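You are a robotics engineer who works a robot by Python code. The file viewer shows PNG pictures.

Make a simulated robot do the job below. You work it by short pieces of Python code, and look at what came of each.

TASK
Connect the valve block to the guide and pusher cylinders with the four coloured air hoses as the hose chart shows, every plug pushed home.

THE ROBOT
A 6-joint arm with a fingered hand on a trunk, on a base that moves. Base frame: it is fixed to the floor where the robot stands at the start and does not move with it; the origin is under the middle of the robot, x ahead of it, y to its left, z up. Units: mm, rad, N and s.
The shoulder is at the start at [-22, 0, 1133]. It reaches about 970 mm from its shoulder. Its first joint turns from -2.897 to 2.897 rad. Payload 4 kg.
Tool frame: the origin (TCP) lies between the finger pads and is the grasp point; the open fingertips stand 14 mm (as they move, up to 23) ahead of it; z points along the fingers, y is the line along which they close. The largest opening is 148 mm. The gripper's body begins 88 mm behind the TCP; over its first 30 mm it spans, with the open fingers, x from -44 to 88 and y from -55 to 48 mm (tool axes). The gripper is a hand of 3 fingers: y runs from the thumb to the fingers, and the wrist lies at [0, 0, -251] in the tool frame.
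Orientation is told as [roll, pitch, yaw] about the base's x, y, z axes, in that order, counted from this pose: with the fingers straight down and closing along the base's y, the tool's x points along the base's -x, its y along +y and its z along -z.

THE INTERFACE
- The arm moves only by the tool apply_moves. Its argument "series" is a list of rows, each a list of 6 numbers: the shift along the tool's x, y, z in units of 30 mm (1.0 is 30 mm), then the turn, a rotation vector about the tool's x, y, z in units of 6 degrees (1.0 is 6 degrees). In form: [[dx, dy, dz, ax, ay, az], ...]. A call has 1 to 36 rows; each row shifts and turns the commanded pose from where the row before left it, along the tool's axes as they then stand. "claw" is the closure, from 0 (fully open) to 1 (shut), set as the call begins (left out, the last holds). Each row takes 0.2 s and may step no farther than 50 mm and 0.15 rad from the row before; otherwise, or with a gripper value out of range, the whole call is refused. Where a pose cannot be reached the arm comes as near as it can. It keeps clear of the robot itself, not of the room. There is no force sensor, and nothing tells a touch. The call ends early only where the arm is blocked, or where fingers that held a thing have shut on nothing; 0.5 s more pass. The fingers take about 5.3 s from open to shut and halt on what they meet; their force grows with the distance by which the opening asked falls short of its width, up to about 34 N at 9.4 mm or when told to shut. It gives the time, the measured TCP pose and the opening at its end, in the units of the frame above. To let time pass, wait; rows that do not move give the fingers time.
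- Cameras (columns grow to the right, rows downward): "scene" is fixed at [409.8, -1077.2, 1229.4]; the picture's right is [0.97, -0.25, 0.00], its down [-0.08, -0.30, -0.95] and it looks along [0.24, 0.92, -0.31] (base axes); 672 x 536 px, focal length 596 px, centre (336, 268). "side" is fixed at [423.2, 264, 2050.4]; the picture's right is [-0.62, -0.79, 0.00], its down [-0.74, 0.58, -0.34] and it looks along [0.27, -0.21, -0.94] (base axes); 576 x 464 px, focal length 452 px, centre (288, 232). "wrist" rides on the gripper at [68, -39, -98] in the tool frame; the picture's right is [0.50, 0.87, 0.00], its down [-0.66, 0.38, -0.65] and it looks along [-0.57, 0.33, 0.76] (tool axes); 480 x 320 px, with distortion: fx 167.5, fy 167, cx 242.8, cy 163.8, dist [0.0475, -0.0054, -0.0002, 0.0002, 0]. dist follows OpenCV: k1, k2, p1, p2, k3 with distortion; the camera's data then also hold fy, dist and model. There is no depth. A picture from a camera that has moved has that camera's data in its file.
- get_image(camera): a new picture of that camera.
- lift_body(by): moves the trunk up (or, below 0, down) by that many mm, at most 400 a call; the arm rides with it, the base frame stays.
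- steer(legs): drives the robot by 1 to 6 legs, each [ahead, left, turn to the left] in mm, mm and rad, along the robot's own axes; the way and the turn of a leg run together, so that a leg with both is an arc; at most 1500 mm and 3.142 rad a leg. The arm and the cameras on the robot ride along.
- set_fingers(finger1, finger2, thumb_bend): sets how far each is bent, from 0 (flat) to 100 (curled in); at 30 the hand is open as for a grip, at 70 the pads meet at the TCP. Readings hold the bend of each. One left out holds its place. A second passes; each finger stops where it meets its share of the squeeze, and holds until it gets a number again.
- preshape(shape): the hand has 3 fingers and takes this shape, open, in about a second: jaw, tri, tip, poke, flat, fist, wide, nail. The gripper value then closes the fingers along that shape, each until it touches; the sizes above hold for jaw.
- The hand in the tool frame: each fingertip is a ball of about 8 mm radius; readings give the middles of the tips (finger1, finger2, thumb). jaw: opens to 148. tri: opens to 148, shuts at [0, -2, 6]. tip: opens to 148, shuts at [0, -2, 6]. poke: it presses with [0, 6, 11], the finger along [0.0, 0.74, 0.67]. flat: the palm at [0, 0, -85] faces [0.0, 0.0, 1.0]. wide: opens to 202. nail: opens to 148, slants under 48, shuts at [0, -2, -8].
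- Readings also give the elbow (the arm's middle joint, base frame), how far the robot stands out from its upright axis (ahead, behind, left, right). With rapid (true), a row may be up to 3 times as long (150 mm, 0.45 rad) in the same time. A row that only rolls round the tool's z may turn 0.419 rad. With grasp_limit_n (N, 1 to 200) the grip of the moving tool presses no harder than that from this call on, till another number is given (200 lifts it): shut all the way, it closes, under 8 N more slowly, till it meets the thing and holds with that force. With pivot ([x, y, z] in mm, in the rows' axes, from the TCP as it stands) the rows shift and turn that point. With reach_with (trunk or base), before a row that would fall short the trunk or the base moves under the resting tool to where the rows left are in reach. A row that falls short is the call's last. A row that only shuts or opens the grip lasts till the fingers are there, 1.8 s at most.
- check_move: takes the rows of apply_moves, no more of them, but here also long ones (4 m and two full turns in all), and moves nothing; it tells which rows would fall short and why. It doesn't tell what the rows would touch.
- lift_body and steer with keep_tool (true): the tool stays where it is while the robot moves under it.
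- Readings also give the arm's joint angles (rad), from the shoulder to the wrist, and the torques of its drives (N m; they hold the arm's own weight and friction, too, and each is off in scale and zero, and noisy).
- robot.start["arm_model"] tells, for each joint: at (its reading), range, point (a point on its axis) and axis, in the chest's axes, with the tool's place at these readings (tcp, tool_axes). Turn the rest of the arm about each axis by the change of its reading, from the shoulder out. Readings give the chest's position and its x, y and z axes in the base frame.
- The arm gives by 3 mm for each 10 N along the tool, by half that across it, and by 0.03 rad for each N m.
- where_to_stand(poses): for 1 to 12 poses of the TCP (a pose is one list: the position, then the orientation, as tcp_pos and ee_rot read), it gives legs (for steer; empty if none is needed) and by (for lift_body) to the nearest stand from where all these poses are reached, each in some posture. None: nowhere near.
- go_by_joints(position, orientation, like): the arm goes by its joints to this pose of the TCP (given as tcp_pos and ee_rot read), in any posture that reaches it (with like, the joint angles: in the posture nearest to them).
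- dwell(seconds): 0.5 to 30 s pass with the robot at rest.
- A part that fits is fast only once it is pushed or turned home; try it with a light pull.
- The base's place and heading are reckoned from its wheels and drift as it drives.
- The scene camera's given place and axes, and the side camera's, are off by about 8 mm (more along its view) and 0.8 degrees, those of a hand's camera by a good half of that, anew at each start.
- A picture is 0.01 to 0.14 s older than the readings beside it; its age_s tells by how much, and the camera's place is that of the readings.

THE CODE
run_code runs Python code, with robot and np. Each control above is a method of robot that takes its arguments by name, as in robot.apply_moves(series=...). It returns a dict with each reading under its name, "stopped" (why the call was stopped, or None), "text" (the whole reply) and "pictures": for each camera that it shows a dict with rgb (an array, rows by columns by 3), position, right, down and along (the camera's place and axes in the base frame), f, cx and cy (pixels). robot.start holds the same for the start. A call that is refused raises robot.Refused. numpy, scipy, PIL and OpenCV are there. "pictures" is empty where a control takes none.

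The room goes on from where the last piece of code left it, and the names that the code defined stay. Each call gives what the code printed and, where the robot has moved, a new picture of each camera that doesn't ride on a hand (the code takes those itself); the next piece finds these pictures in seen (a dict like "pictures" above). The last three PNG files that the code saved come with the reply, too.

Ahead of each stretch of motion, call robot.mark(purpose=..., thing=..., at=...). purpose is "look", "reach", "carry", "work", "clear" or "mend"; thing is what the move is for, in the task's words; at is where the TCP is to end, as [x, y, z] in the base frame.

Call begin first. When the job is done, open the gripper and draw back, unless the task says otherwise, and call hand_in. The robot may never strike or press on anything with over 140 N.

Request:
begin()

```text
The code runs in /workdir/runs/start0.
time_s: 0.0
tcp_pos: [345.6, 16.9, 1221.5]
ee_rot: [-0.001, 0.001, 0.0]
grip_width: 147.9
shape: jaw
bend: [30.0, 30.0, 30.0]
fingertips: [[70.9, 41.2, 6.6], [-70.8, 40.8, 5.7], [0.4, -81.9, 7.1]]
joint angles: [-0.052, -0.168, 0.0, 1.827, -0.007, 1.356, -1.517]
joint torques: [0.5, -8.54, -0.32, -7.86, -0.03, -0.05, -0.01]
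elbow: [1.6, -0.9, 1507.7]
trunk travel left (down, up): [-282.0, 35.0]
robot x, y, heading: [0.3, 0.0, -0.001]
stands out: [428.0, 273.0, 356.0, 260.0]
chest position: [-50.9, -0.2, 1137.0]
chest axes: [[0.9922, 0.0, -0.1245], [0.0, 1.0, 0.0], [0.1245, 0.0, 0.9922]]
at 0 s; pictures: scene, side
```

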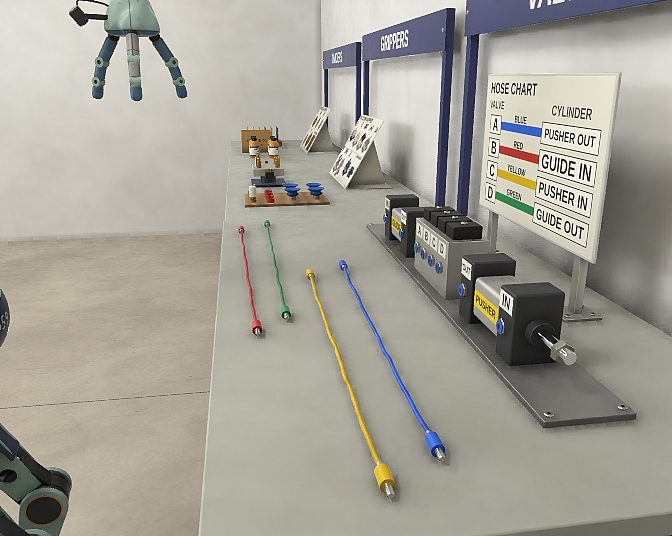

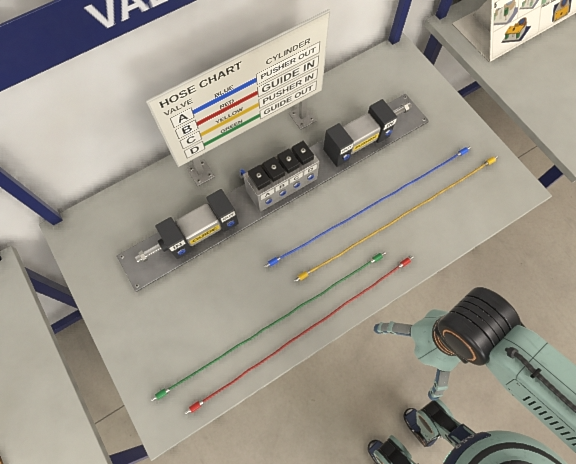

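```python
from PIL import Image
import cv2, json
print({k:v for k,v in robot.start.items() if k not in('pictures','text')})
P={}
for c in ['scene','side','wrist']:
    r=robot.get_image(camera=c)
    P[c]=r['pictures'][c]
    print(c,{k:v for k,v in P[c].items() if k!='rgb'})
def crop(p,box,s,name):
    im=Image.fromarray(p['rgb'] if isinstance(p,dict) else p).crop(box)
    im=im.resize((int(im.width*s),int(im.height*s)),Image.BICUBIC); im.save(name)
crop(P['scene'],(360,170,660,440),4,'a.png')
crop(P['side'],(110,70,450,310),4,'b.png')
crop(P['wrist'],(0,0,480,320),2,'c.png')
```

```text
{'stopped': None, 'time_s': 0.0, 'tcp_pos': [345.6, 16.9, 1221.5], 'ee_rot': [-0.001, 0.001, 0.0], 'grip_width': 147.9, 'shape': 'jaw', 'bend': [30.0, 30.0, 30.0], 'fingertips': [[70.9, 41.2, 6.6], [-70.8, 40.8, 5.7], [0.4, -81.9, 7.1]], 'joint angles': [-0.052, -0.168, 0.0, 1.827, -0.007, 1.356, -1.517], 'joint torques': [0.5, -8.54, -0.32, -7.86, -0.03, -0.05, -0.01], 'elbow': [1.6, -0.9, 1507.7], 'trunk travel left (down, up)': [-282.0, 35.0], 'robot x, y, heading': [0.3, 0.0, -0.001], 'stands out': [428.0, 273.0, 356.0, 260.0], 'chest position': [-50.9, -0.2, 1137.0], 'chest axes': [[0.9922, 0.0, -0.1245], [0.0, 1.0, 0.0], [0.1245, 0.0, 0.9922]], 'arm_model': {'at': [-0.05271, -0.16773, 0.0, 1.82806, -0.00681, 1.35612, -1.51704], 'range': [[-2.86234, 2.86234], [-1.46608, 2.05949], [0.0, 0.0], [0.03491, 2.56563], [-2.86234, 2.86234], [-2.00713, 2.00713], [-3.00197, 3.00197]], 'point': [[30.0, 0.0, -167.5], [30.0, 0.0, 0.0], [11.3, -1.0, 110.7], [5.1, -1.3, 375.5], [118.4, 4.7, 403.5], [352.2, 17.0, 382.4], [360.9, 17.0, 313.0]], 'axis': [[0.0, 0.0, -1.0], [-0.0527, 0.9986, 0.0], [0.0, 0.0, 0.0], [-0.0527, 0.9986, 0.0], [0.9946, 0.0525, -0.0895], [-0.0533, 0.9986, -0.0067], [0.1248,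 0.0, -0.9922]], 'slides': [False, False, False, False, False, False, False], 'tcp': [383.5, 17.0, 133.7], 'tool_axes': [[-0.9922, 0.0, -0.1248], [0.0, 1.0, 0.0], [0.1248, 0.0, -0.9922]]}}
scene {'position': array([  409.8, -1077.2,  1229.4]), 'right': array([ 0.9675, -0.2528,  0.    ]), 'down': array([-0.0783, -0.2995, -0.9509]), 'along': array([ 0.2404,  0.92  , -0.3095]), 'f': 595.8, 'cx': 336.0, 'cy': 268.0, 'age_s': 0.043}
side {'position': array([ 423.2,  264. , 2050.4]), 'right': array([-0.6154, -0.7882,  0.    ]), 'down': array([-0.7424,  0.5795, -0.3362]), 'along': array([ 0.265 , -0.2069, -0.9418]), 'f': 451.7, 'cx': 288.0, 'cy': 232.0, 'age_s': 0.054}
wrist {'position': array([ 277.7,  -22.6, 1319.3]), 'right': array([-0.4994,  0.8664,  0.001 ]), 'down': array([0.6555, 0.377 , 0.6544]), 'along': array([ 0.5665,  0.3275, -0.7562]), 'f': 167.5, 'cx': 242.8, 'cy': 163.8, 'fy': 167.0, 'dist': array([ 0.0475, -0.0054, -0.0002,  0.0002,  0.    ]), 'model': 'radial', 'age_s': 0.031}
at 0 s; pictures: a.png, b.png, c.png
```

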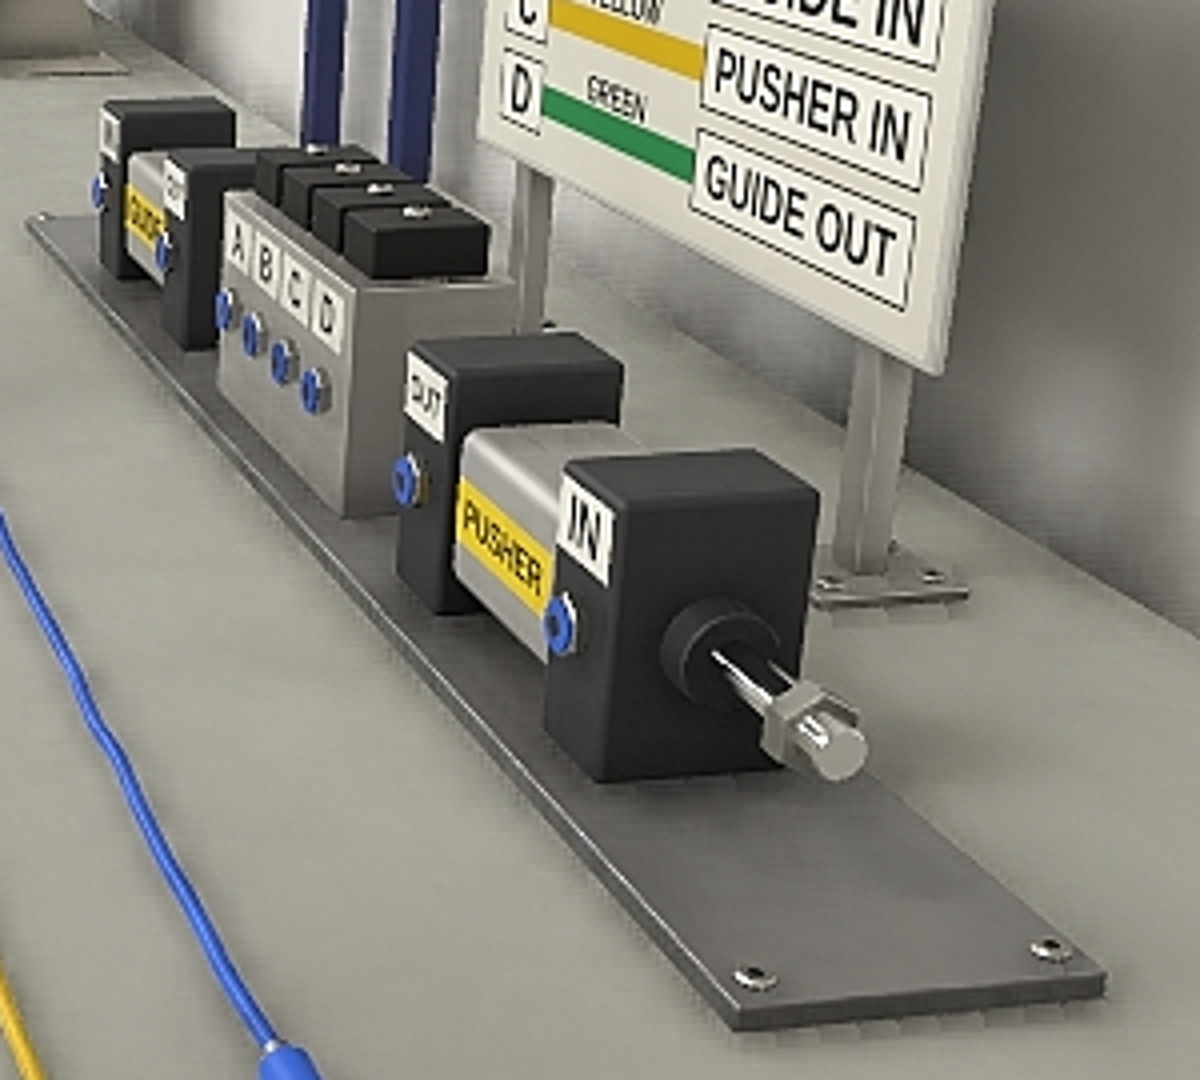

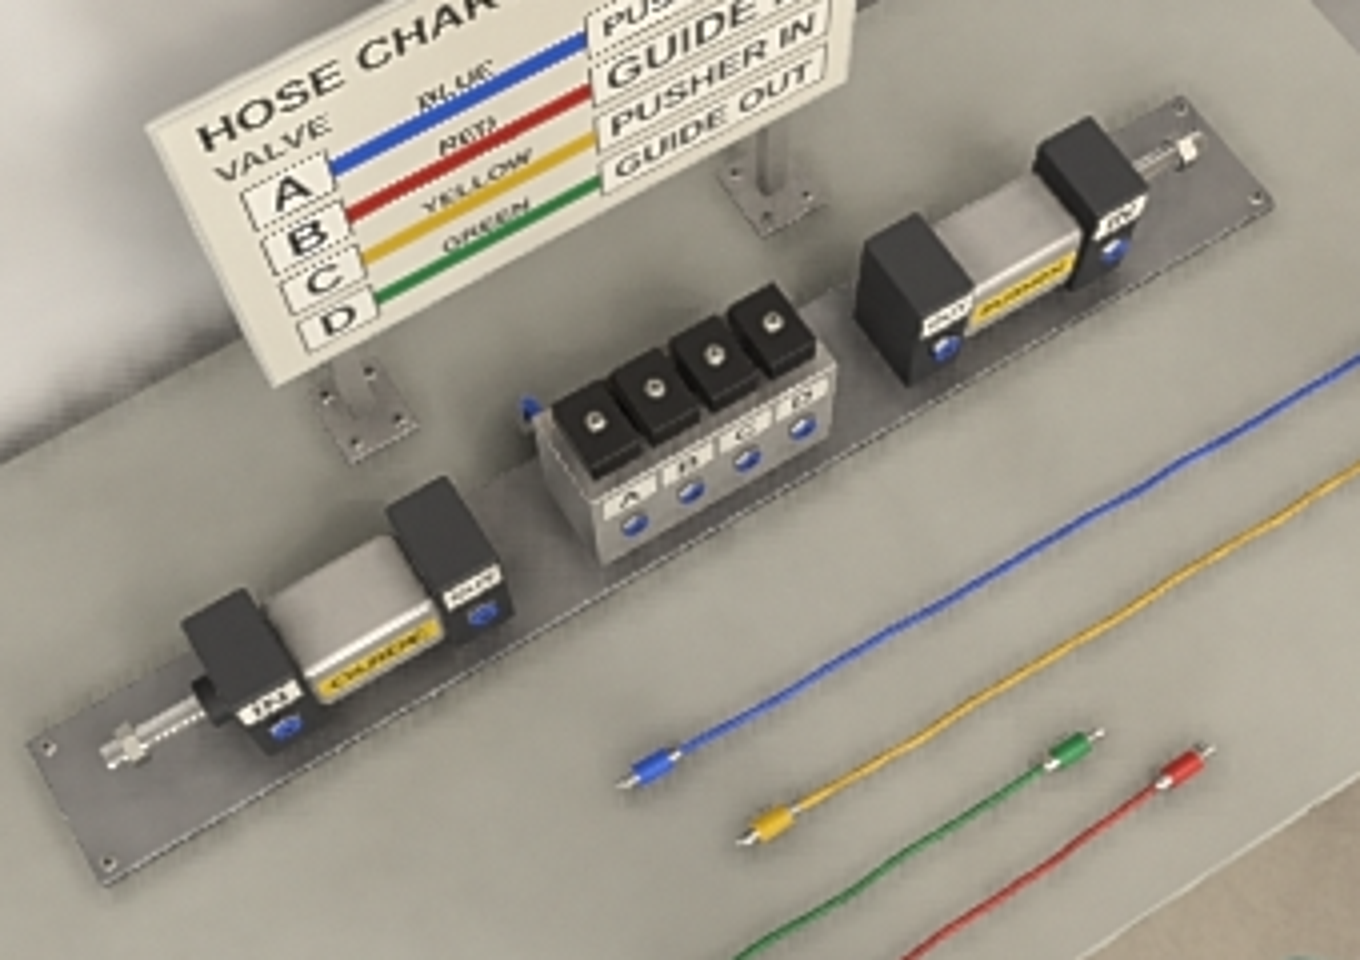

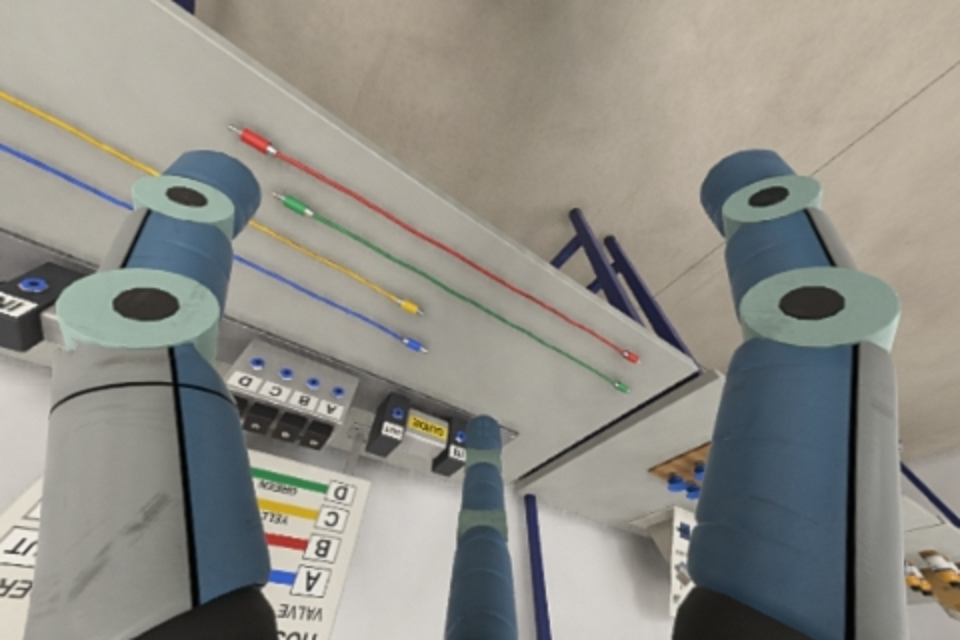

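```python
def multi(items,name,cols=4):
    ims=[]
    for p,(cx,cy),h,s in items:
        im=Image.fromarray(p['rgb'] if isinstance(p,dict) else p).crop((cx-h,cy-h,cx+h,cy+h)).resize((2*h*s,2*h*s),Image.BICUBIC)
        a=np.array(im); cv2.putText(a,f"o={cx-h},{cy-h} s={s}",(3,14),0,0.5,(255,255,255),1); ims.append(a)
    W=max(i.shape[0] for i in ims); rows=(len(ims)+cols-1)//cols
    out=np.zeros((rows*W,cols*W,3),np.uint8)
    for k,a in enumerate(ims): out[k//cols*W:k//cols*W+a.shape[0],k%cols*W:k%cols*W+a.shape[1]]=a
    Image.fromarray(out).save(name)
S=P['scene'];D=P['side'];Wr=P['wrist']
multi([(S,c,20,10) for c in [(241,230),(267,224),(310,274),(343,265),(257,328),(286,314),(386,480),(436,446)]],'a.png')
multi([(D,c,20,10) for c in [(193,408),(160,395),(302,276),(273,261),(405,262),(377,257),(490,161),(463,152)]],'b.png')
crop(S,(470,60,640,280),4,'c.png')
```

```text
at 0 s; pictures: a.png, b.png, c.png
```

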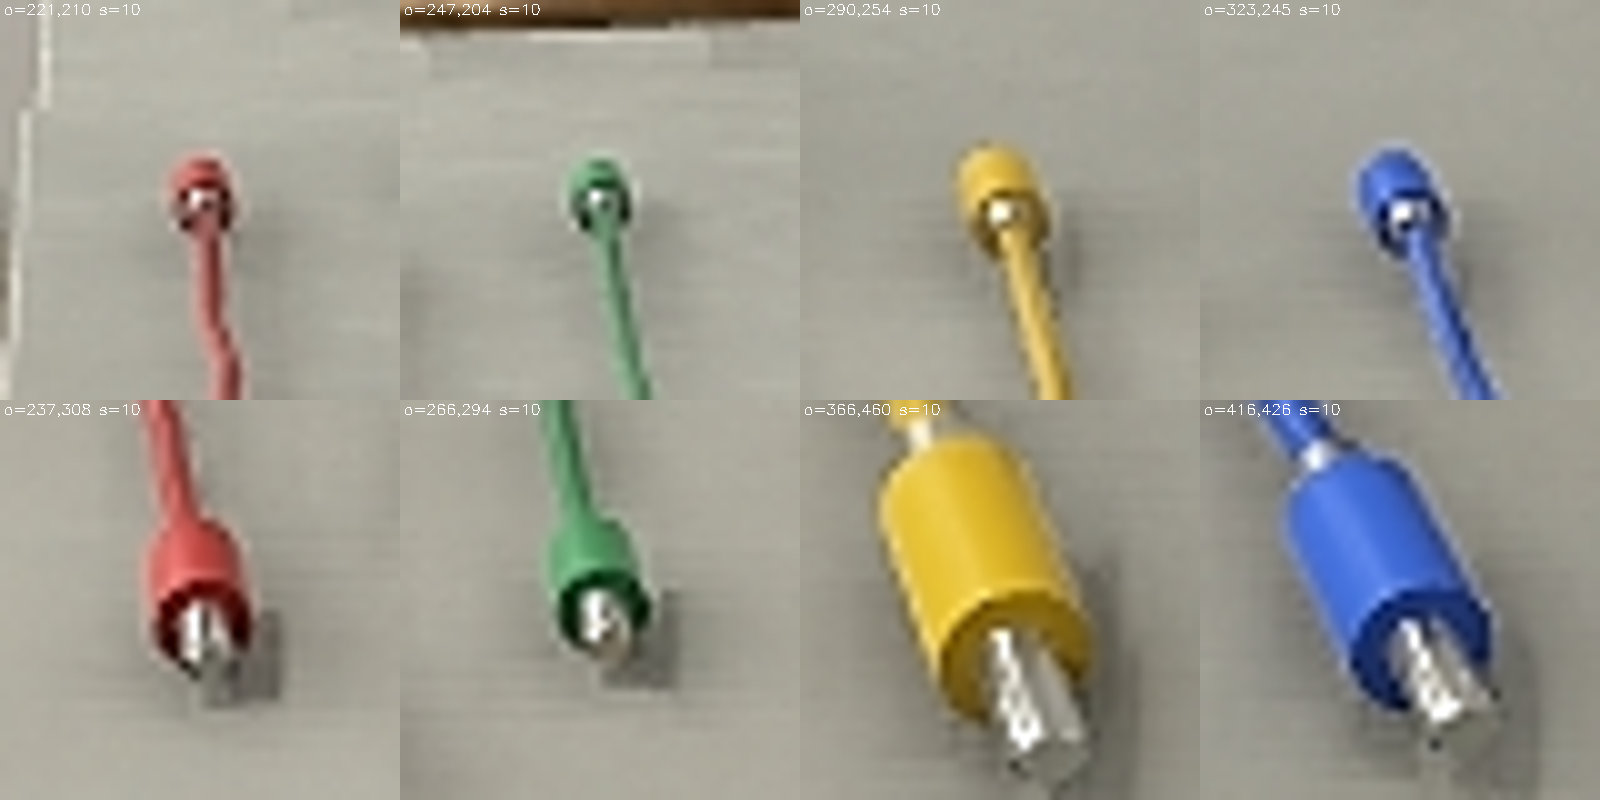

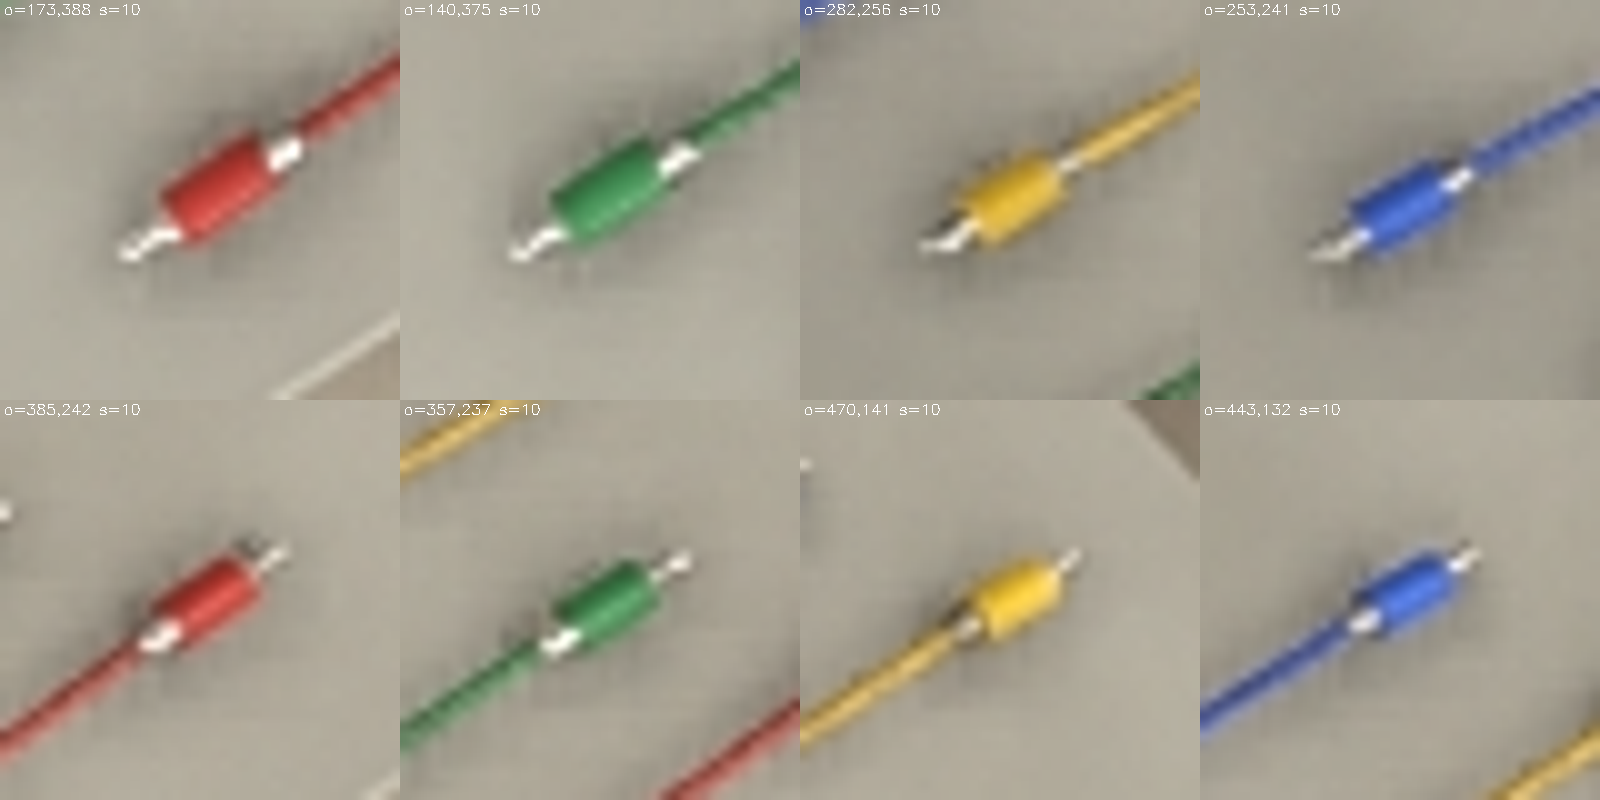

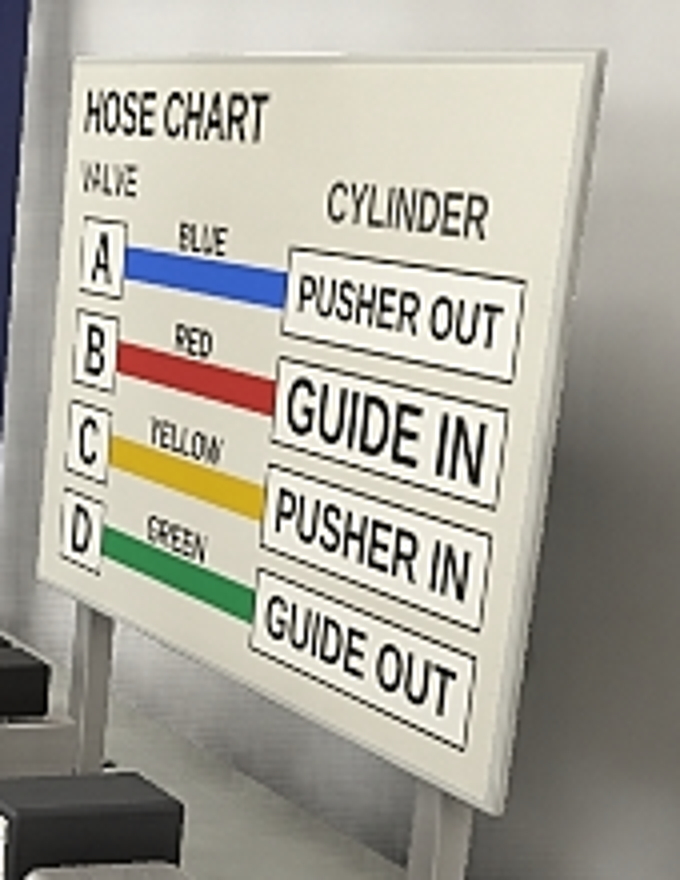

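```python
def avg(cam,n=6):
    ps=[robot.get_image(camera=cam)['pictures'][cam] for _ in range(n)]
    p=dict(ps[-1]); p['rgb']=np.clip(np.mean([q['rgb'].astype(float) for q in ps],0)+.5,0,255).astype(np.uint8); return p
S=avg('scene');D=avg('side');Wr=avg('wrist')
print(np.abs(S['rgb'].astype(float)-P['scene']['rgb']).mean())
multi([(S,c,20,10) for c in [(390,222),(425,256),(461,290),(500,326),(548,415),(624,408),(98,88),(135,90),(181,88),(462,218)]],'a.png')
multi([(D,c,20,10) for c in [(181,251),(230,223),(275,196),(303,180),(346,157),(388,132),(129,272),(415,110),(266,171),(296,155),(382,328),(436,396)]],'b.png')
multi([(Wr,c,20,10) for c in [(20,143),(136,184),(163,193),(199,206),(232,218),(128,70),(147,103),(205,162),(313,185),(250,216)]],'c.png')
```

```text
0.616995010068704
at 0 s; pictures: a.png, b.png, c.png
```

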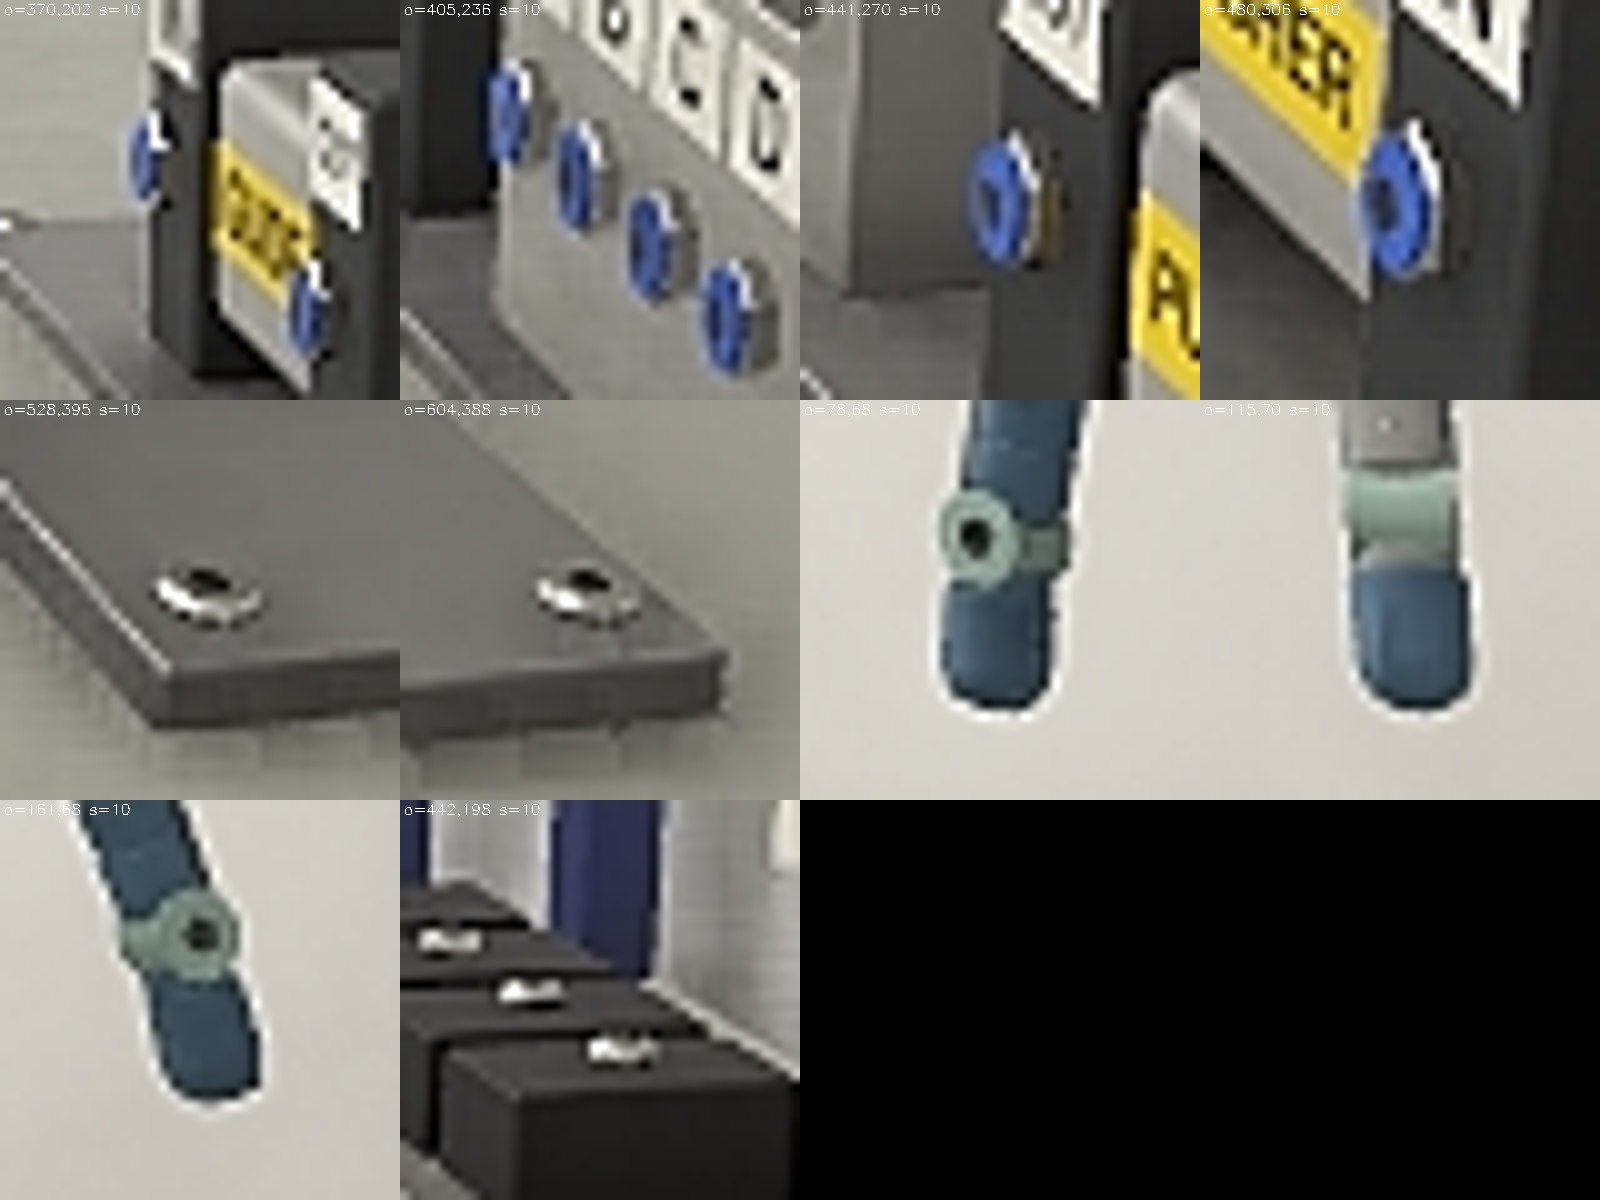

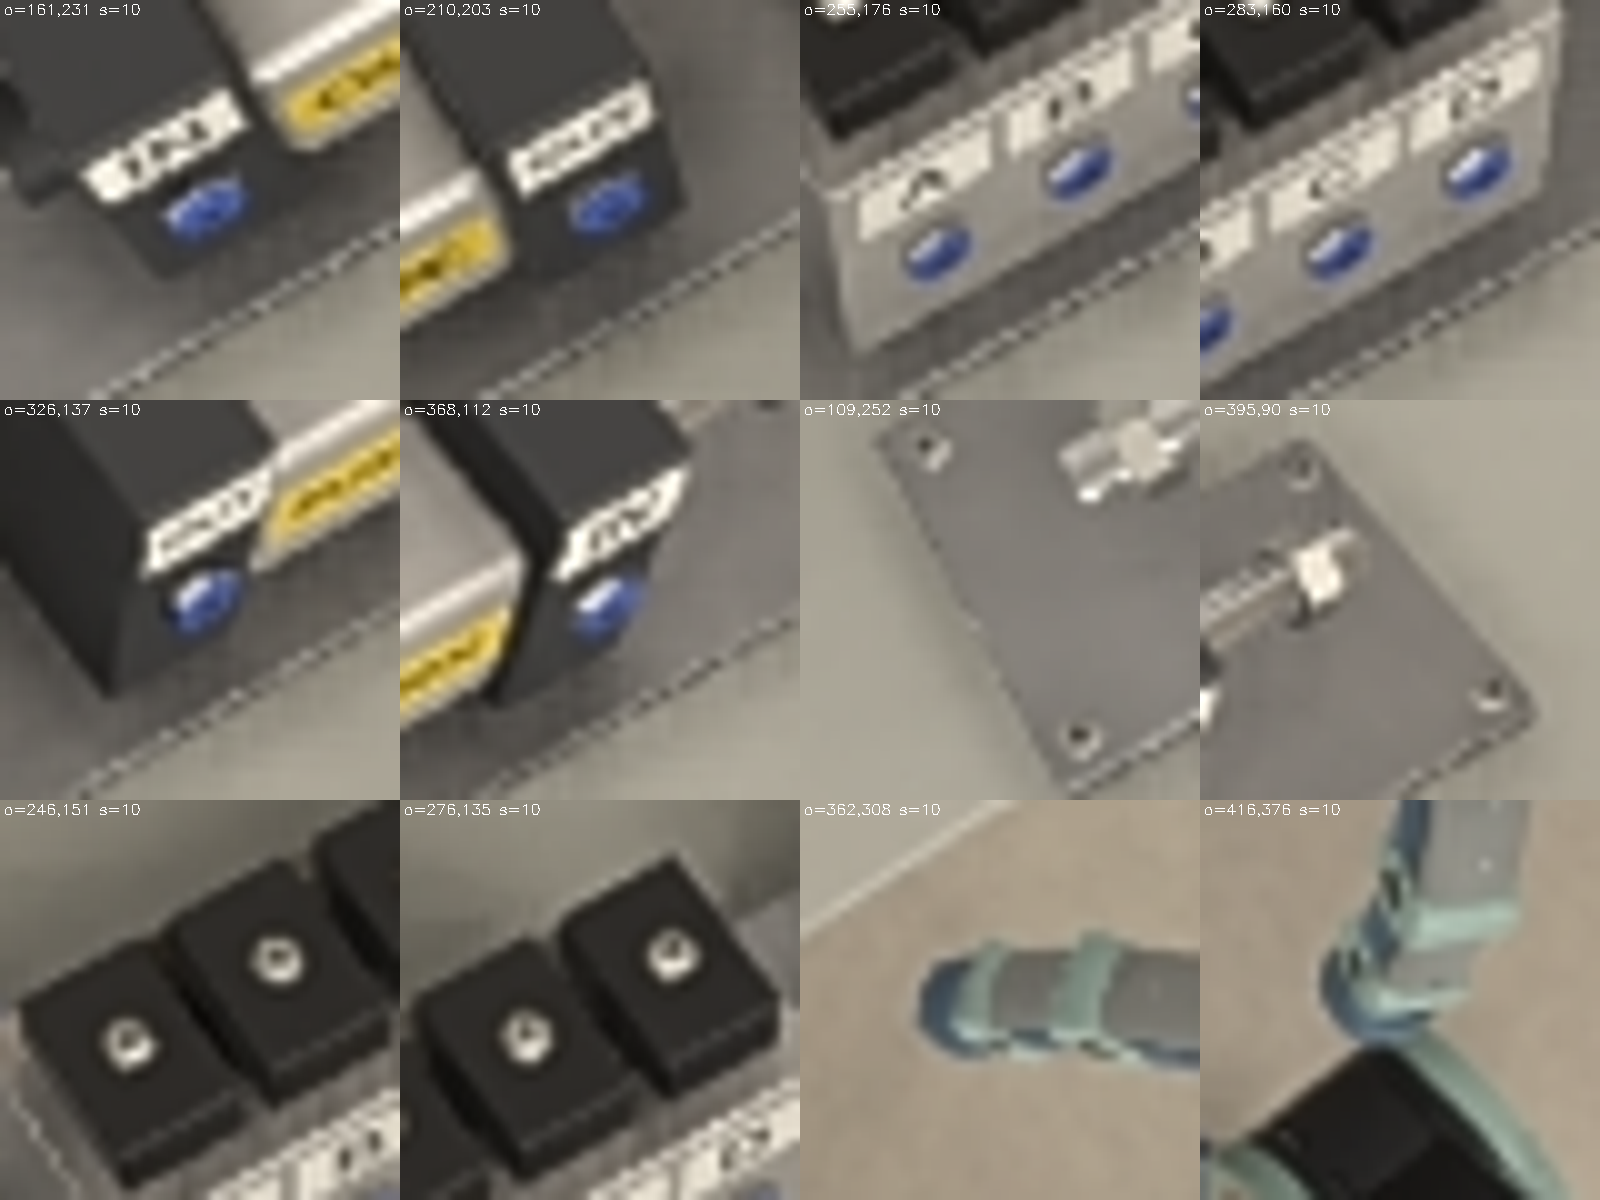

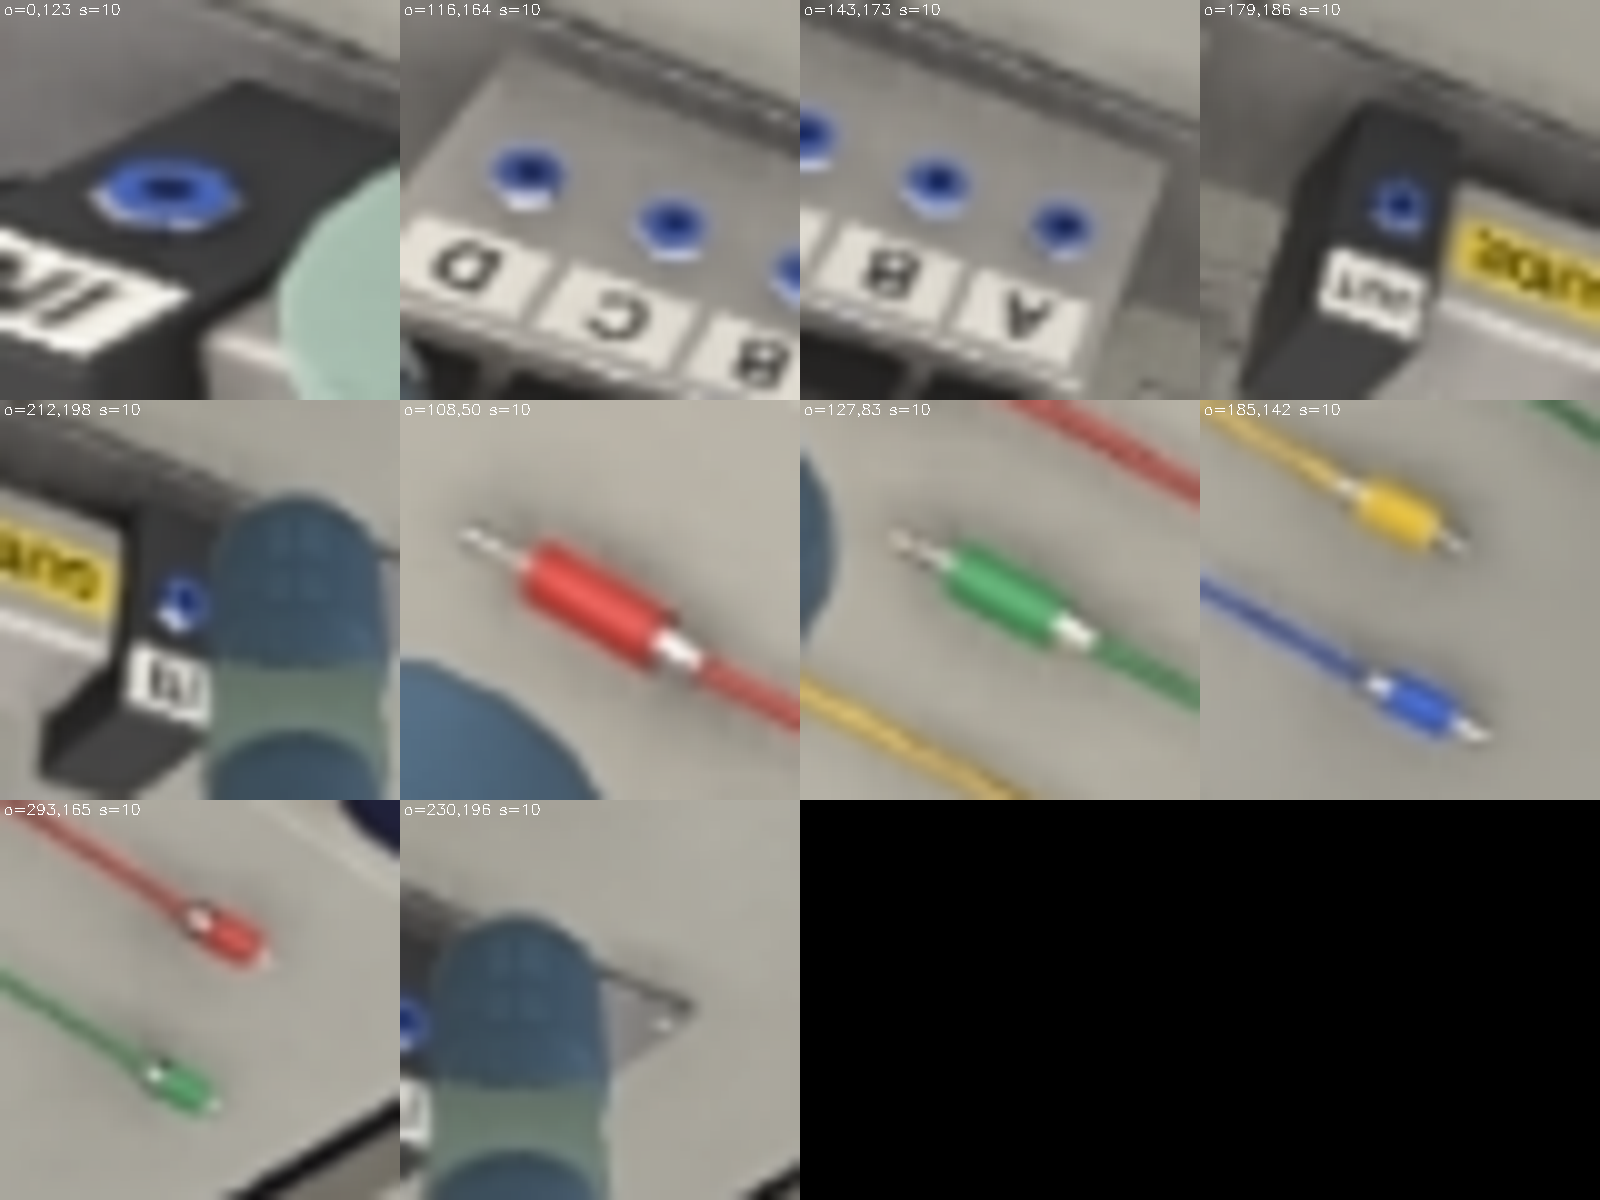

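```python
from scipy.spatial.transform import Rotation as Rot
from scipy.optimize import least_squares
np.set_printoptions(precision=2,suppress=True,linewidth=150)
R0=np.diag([-1.,1,-1])
def Rtool(e): return Rot.from_euler('xyz',e).as_matrix()@R0
def eul(R): return Rot.from_matrix(R@R0.T).as_euler('xyz')
def camR(p):
    R=np.array([p['right'],p['down'],p['along']]).T
    u,_,vt=np.linalg.svd(R); return u@vt
CORR={'scene':np.zeros(6),'side':np.zeros(6),'wrist':np.zeros(6)}
def kind(p): return 'wrist' if 'dist' in p else ('scene' if p['cx']==336 else 'side')
def campose(p,corr=None):
    c=(corr or CORR)[kind(p)]
    R=camR(p); return np.array(p['position'])+R@c[:3], R@Rot.from_rotvec(c[3:]).as_matrix()
def projc(p,Xc):
    x=Xc[...,0]/Xc[...,2]; y=Xc[...,1]/Xc[...,2]
    if 'dist' in p:
        k1,k2,p1,p2,k3=p['dist']; r2=x*x+y*y; g=1+k1*r2+k2*r2*r2
        x,y=x*g+2*p1*x*y+p2*(r2+2*x*x), y*g+p1*(r2+2*y*y)+2*p2*x*y
    return np.stack([p['cx']+p['f']*x,p['cy']+p.get('fy',p['f'])*y],-1)
def proj(p,X,corr=None):
    o,R=campose(p,corr); return projc(p,(np.asarray(X,float)-o)@R)
def ray(p,uv):
    o,R=campose(p)
    if 'dist' in p:
        K=np.array([[p['f'],0,p['cx']],[0,p['fy'],p['cy']],[0,0,1]])
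        x,y=cv2.undistortPointsIter(np.array([[uv]],float),K,np.array(p['dist']),None,None,(3,50,1e-9))[0,0]
    else: x,y=(uv[0]-p['cx'])/p['f'],(uv[1]-p['cy'])/p['f']
    d=R@np.array([x,y,1.]); return o,d/np.linalg.norm(d)
def onz(p,uv,z):
    o,d=ray(p,uv); return o+d*(z-o[2])/d[2]
def tri(obs):
    A=np.zeros((3,3));b=np.zeros(3)
    for p,uv in obs:
        o,d=ray(p,uv); M=np.eye(3)-np.outer(d,d); A+=M;b+=M@o
    return np.linalg.solve(A,b)
oS=dict(GI=(384.2,218),GO=(400.2,233.5),A=(415.3,247.8),B=(422.3,253.8),C=(429.5,260.7),D=(437.1,268.1),PO=(460.3,290.3),PI=(498.8,326.7),sFR=(548.8,413.3),sBR=(622.8,406.2),cD=(464.2,222.5),cC=(455.2,216.7),cB=(447,211.6),
 rL=(241.2,229.3),gL=(267.1,223.4),yL=(310,273.7),bL=(343.3,265),rR=(256.8,327.3),gR=(285.8,312.5),yR=(384.5,478.3),bR=(434.8,444.3))
oD=dict(rL=(195.2,406.9),gL=(161,394.1),yL=(303.2,275.8),bL=(273.5,261.8),rR=(405.8,262.2),gR=(377.7,257.5),yR=(491.5,160.8),bR=(464,151.2),GI=(181.7,252.2),GO=(231,223.8),A=(269.1,201.7),B=(283.1,193.5),C=(297.1,185.4),D=(310.9,177.4),PO=(346.9,157.5),PI=(389.3,133),sBR=(405.2,96.8),sFR=(424.2,119.1),sFL=(137,285.5),cB=(273.8,166.7),cC=(288.7,158.4),cD=(303.3,150.2))
oW=dict(PI=(16.8,141.8),D=(128.9,181.1),C=(143.4,186.3),B=(156.8,191),A=(169.4,195.6),GO=(199.1,206.3),GI=(230.6,218),rR=(127.7,70.5),gR=(147.5,102.6),yL=(204.8,153.6),bL=(207,172.7),rL=(316,178.8),gL=(311.2,193.8),sFL=(256.4,218.2))
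OBS=[(S,k,v,.5) for k,v in oS.items()]+[(D,k,v,.5) for k,v in oD.items()]+[(Wr,k,v,.3) for k,v in oW.items()]
st=robot.start; Rt=Rtool(st['ee_rot']); tips=[np.array(st['tcp_pos'])+Rt@np.array(t) for t in st['fingertips']]
FIX=[(S,tips[0],(97.7,94.5),.7),(S,tips[1],(182.1,93.8),.7),(S,tips[2],(136.4,96),.7),(D,tips[0],(433,395.2),1),(D,tips[1],(378.5,328.7),1)]
PT={}
def bundle(extra=None,verbose=True):
    global CORR
    names=sorted({o[1] for o in OBS})
    for n in names:
        if n not in PT: PT[n]=tri([(o[0],o[2]) for o in OBS if o[1]==n])
    x0=np.concatenate([CORR[c] for c in('scene','side','wrist')]+[PT[n] for n in names])
    groups={}
    for o in OBS: groups.setdefault(id(o[0]),[]).append(o)
    G=[(g[0][0],[names.index(o[1]) for o in g],np.array([o[2] for o in g]),np.array([o[3] for o in g])[:,None]) for g in groups.values()]
    def f(x):
        c=dict(scene=x[:6],side=x[6:12],wrist=x[12:18]); X=x[18:].reshape(-1,3); pts=dict(zip(names,X))
        r=[((proj(p,X[ix],c)-uv)/s).ravel() for p,ix,uv,s in G]+[(proj(p,Xf,c)-uv)/s for p,Xf,uv,s in FIX]
        sg=np.array([5,5,8,.008,.008,.008])
        r+=[c['scene']/sg,c['side']/sg,c['wrist']/(sg*.55)]
        z=np.array([pts[k][2] for k in('rL','gL','yL','bL','rR','gR','yR','bR')]); r.append((z-z.mean())/.3)
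        for grp in(('A','B','C','D'),('GI','GO'),('PO','PI'),('sFR','sBR','sFL')):
            z=np.array([pts[k][2] for k in grp]); r.append((z-z.mean())/.2)
        if extra: r+=extra(pts,c)
        return np.concatenate(r)
    s=least_squares(f,x0,loss='soft_l1',f_scale=2,x_scale='jac'); x=s.x
    CORR=dict(scene=x[:6],side=x[6:12],wrist=x[12:18]); PT.update(zip(names,x[18:].reshape(-1,3)))
    sd=np.sqrt(np.diag(np.linalg.pinv(s.jac.T@s.jac)))
    if verbose:
        print('cost',s.cost,len(s.fun))
        for i,c in enumerate(CORR): print(c,CORR[c][:3],np.degrees(CORR[c][3:]),'sd',sd[6*i:6*i+3],np.degrees(sd[6*i+3:6*i+6]))
        for i,n in enumerate(names): print(n,PT[n],sd[18+3*i:21+3*i])
bundle()
```

```text
cost 12.86281757253791 161
scene [ -1.49  -7.69 -15.84] [ 0.3  -0.19  0.17] sd [3.42 2.36 6.6 ] [0.1  0.17 0.18]
side [ 3.73 -5.    9.99] [ 0.19 -0.14 -0.33] sd [3.13 3.62 5.13] [0.2  0.18 0.17]
wrist [ 0.55 -2.5   9.15] [ 0.01 -0.02 -0.02] sd [1.81 2.01 1.61] [0.17 0.16 0.15]
A [850.43  -5.6  913.06] [3.35 2.49 2.61]
B [846.64 -50.93 913.07] [3.31 2.53 2.61]
C [842.53 -96.27 913.06] [3.27 2.6  2.6 ]
D [ 838.02 -141.93  913.06] [3.24 2.69 2.6 ]
GI [875.54 262.17 912.89] [3.73 2.88 2.75]
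GO [861.78 113.6  912.85] [3.51 2.54 2.75]
PI [ 812.41 -409.36  912.82] [3.15 3.67 2.57]
PO [ 825.94 -260.89  912.83] [3.22 3.24 2.57]
bL [721.91  80.56 860.99] [2.83 2.32 2.52]
bR [ 647.96 -574.21  860.98] [2.71 4.28 2.52]
cB [892.01 -55.16 995.57] [3.5  2.73 2.54]
cC [ 887.58 -100.67  995.79] [3.46 2.82 2.51]
cD [ 883.49 -146.15  995.48] [3.43 2.93 2.48]
gL [619.8  503.23 860.99] [2.79 3.76 2.52]
gR [ 557.53 -152.56  860.92] [1.9  2.24 2.5 ]
rL [544.14 453.16 861.03] [2.37 3.44 2.51]
rR [ 501.4  -203.99  860.96] [1.7  2.35 2.49]
sBR [ 895.41 -564.06  864.19] [3.96 4.64 2.9 ]
sFL [888.97 407.21 864.16] [4.14 3.57 2.91]
sFR [ 800.53 -555.22  864.18] [3.38 4.46 2.9 ]
yL [641.49  40.7  861.03] [2.36 2.13 2.52]
yR [ 576.14 -615.15  861.01] [2.47 4.39 2.52]
at 0 s; pictures: none, as the robot has not moved
```

```python
def panel():
    global U,N
    U=PT['GI']-PT['PI'];U[2]=0;U/=np.linalg.norm(U);N=np.array([U[1],-U[0],0])
panel(); Z=np.array([0,0,1.])
def rel(X,k): d=X-PT[k]; return np.array([d@N,d@U,d[2]])
print(N,[ (k,rel(PT[k],'PI')) for k in('PO','D','C','B','A','GO','GI')])
print('valve top',rel(tri([(S,(449,242)),(D,(319,161.5))]),'D'))
print('coil top',rel(tri([(S,(453.5,227.8)),(D,(314,155.3))]),'D'))
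print('PI top',rel(tri([(S,(515.5,294.3)),(D,(397,117))]),'PI'))
print('chart bottom right',rel(tri([(S,(594,263)),(D,(322,90))]),'D'),'top',rel(tri([(S,(620,73)),(D,(329,11))]),'D'))
for uv in[(152,460),(551,197),(42,228),(395,42)]: print('table',onz(D,uv,853))
print('wheel',onz(D,(375,445),100),onz(D,(410,412),100))
o,d=ray(S,(72,490)); print('knee',o+d*(0-o[1])/d[1])
# plug size
o,_=campose(S); 
for k,w in(('yR',15.8),('bR',14.5)): print(k,w*((PT[k]-o)@S['along']-13)/S['f'])
a=onz(D,(173+17.7,388+21.9),861);b=onz(D,(173+26.7,388+15.9),861);c=onz(D,(173+12,388+25.7),861);e=onz(D,(173+30,388+13.8),861);print(np.linalg.norm(a-b),np.linalg.norm(a-c),np.linalg.norm(b-e))
def Rgrip(t,tilt,roll=0):
    yaw=np.arctan2(t[1],t[0])
    return (Rot.from_euler('z',yaw)*Rot.from_euler('x',roll)*Rot.from_euler('y',-tilt)).as_matrix()@R0
th=np.radians(25); print(Rgrip(N,th))
poses=[list(PT[k]-15*N)+list(eul(Rgrip(N,th))) for k in('GI','A','PI')]+[list(PT[k])+list(eul(Rgrip(U if k[1]=='L' else -U,th))) for k in('bL','yL','gL','rL','bR','yR','gR','rR')]
print(robot.where_to_stand(poses=[[float(v) for v in p] for p in poses])['text'])
crop(S,(55,0,205,110),8,'a.png')
```

```text
[ 1.   -0.09  0.  ] [('PO', array([ -0.44, 149.09,   0.01])), ('D', array([  0.46, 268.65,   0.24])), ('C', array([  0.68, 314.54,   0.24])), ('B', array([  0.53, 360.06,   0.25])), ('A', array([  0.06, 405.55,   0.24])), ('GO', array([  0.2 , 525.28,   0.04])), ('GI', array([ -0.  , 674.5 ,   0.07]))]
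valve top [  8.5  -26.63  54.95]
coil top [ 19.92 -17.02  78.  ]
PI top [  9.44 -19.72  53.71]
chart bottom right [ 198.75 -164.07   48.71] top [ 201.32 -161.13  332.32]
table [509.26 600.04 853.  ]
table [ 389.74 -670.85  853.  ]
table [1198.7   534.42  853.  ]
table [1079.67 -692.21  853.  ]
wheel [ 74.26  99.65 100.  ] [ 79.   -90.52 100.  ]
knee [144.43   0.   466.44]
yR 15.432197766964203
bR 15.499356975998316
25.061091019325545 15.76368335355219 9.131504280623382
[[-0.9   0.09  0.42]
 [ 0.08  1.   -0.04]
 [-0.42  0.   -0.91]]
legs: [[300.0, -75.0, 0.0]]
by: -200.0
at 0 s; pictures: scene, side, a.png
```

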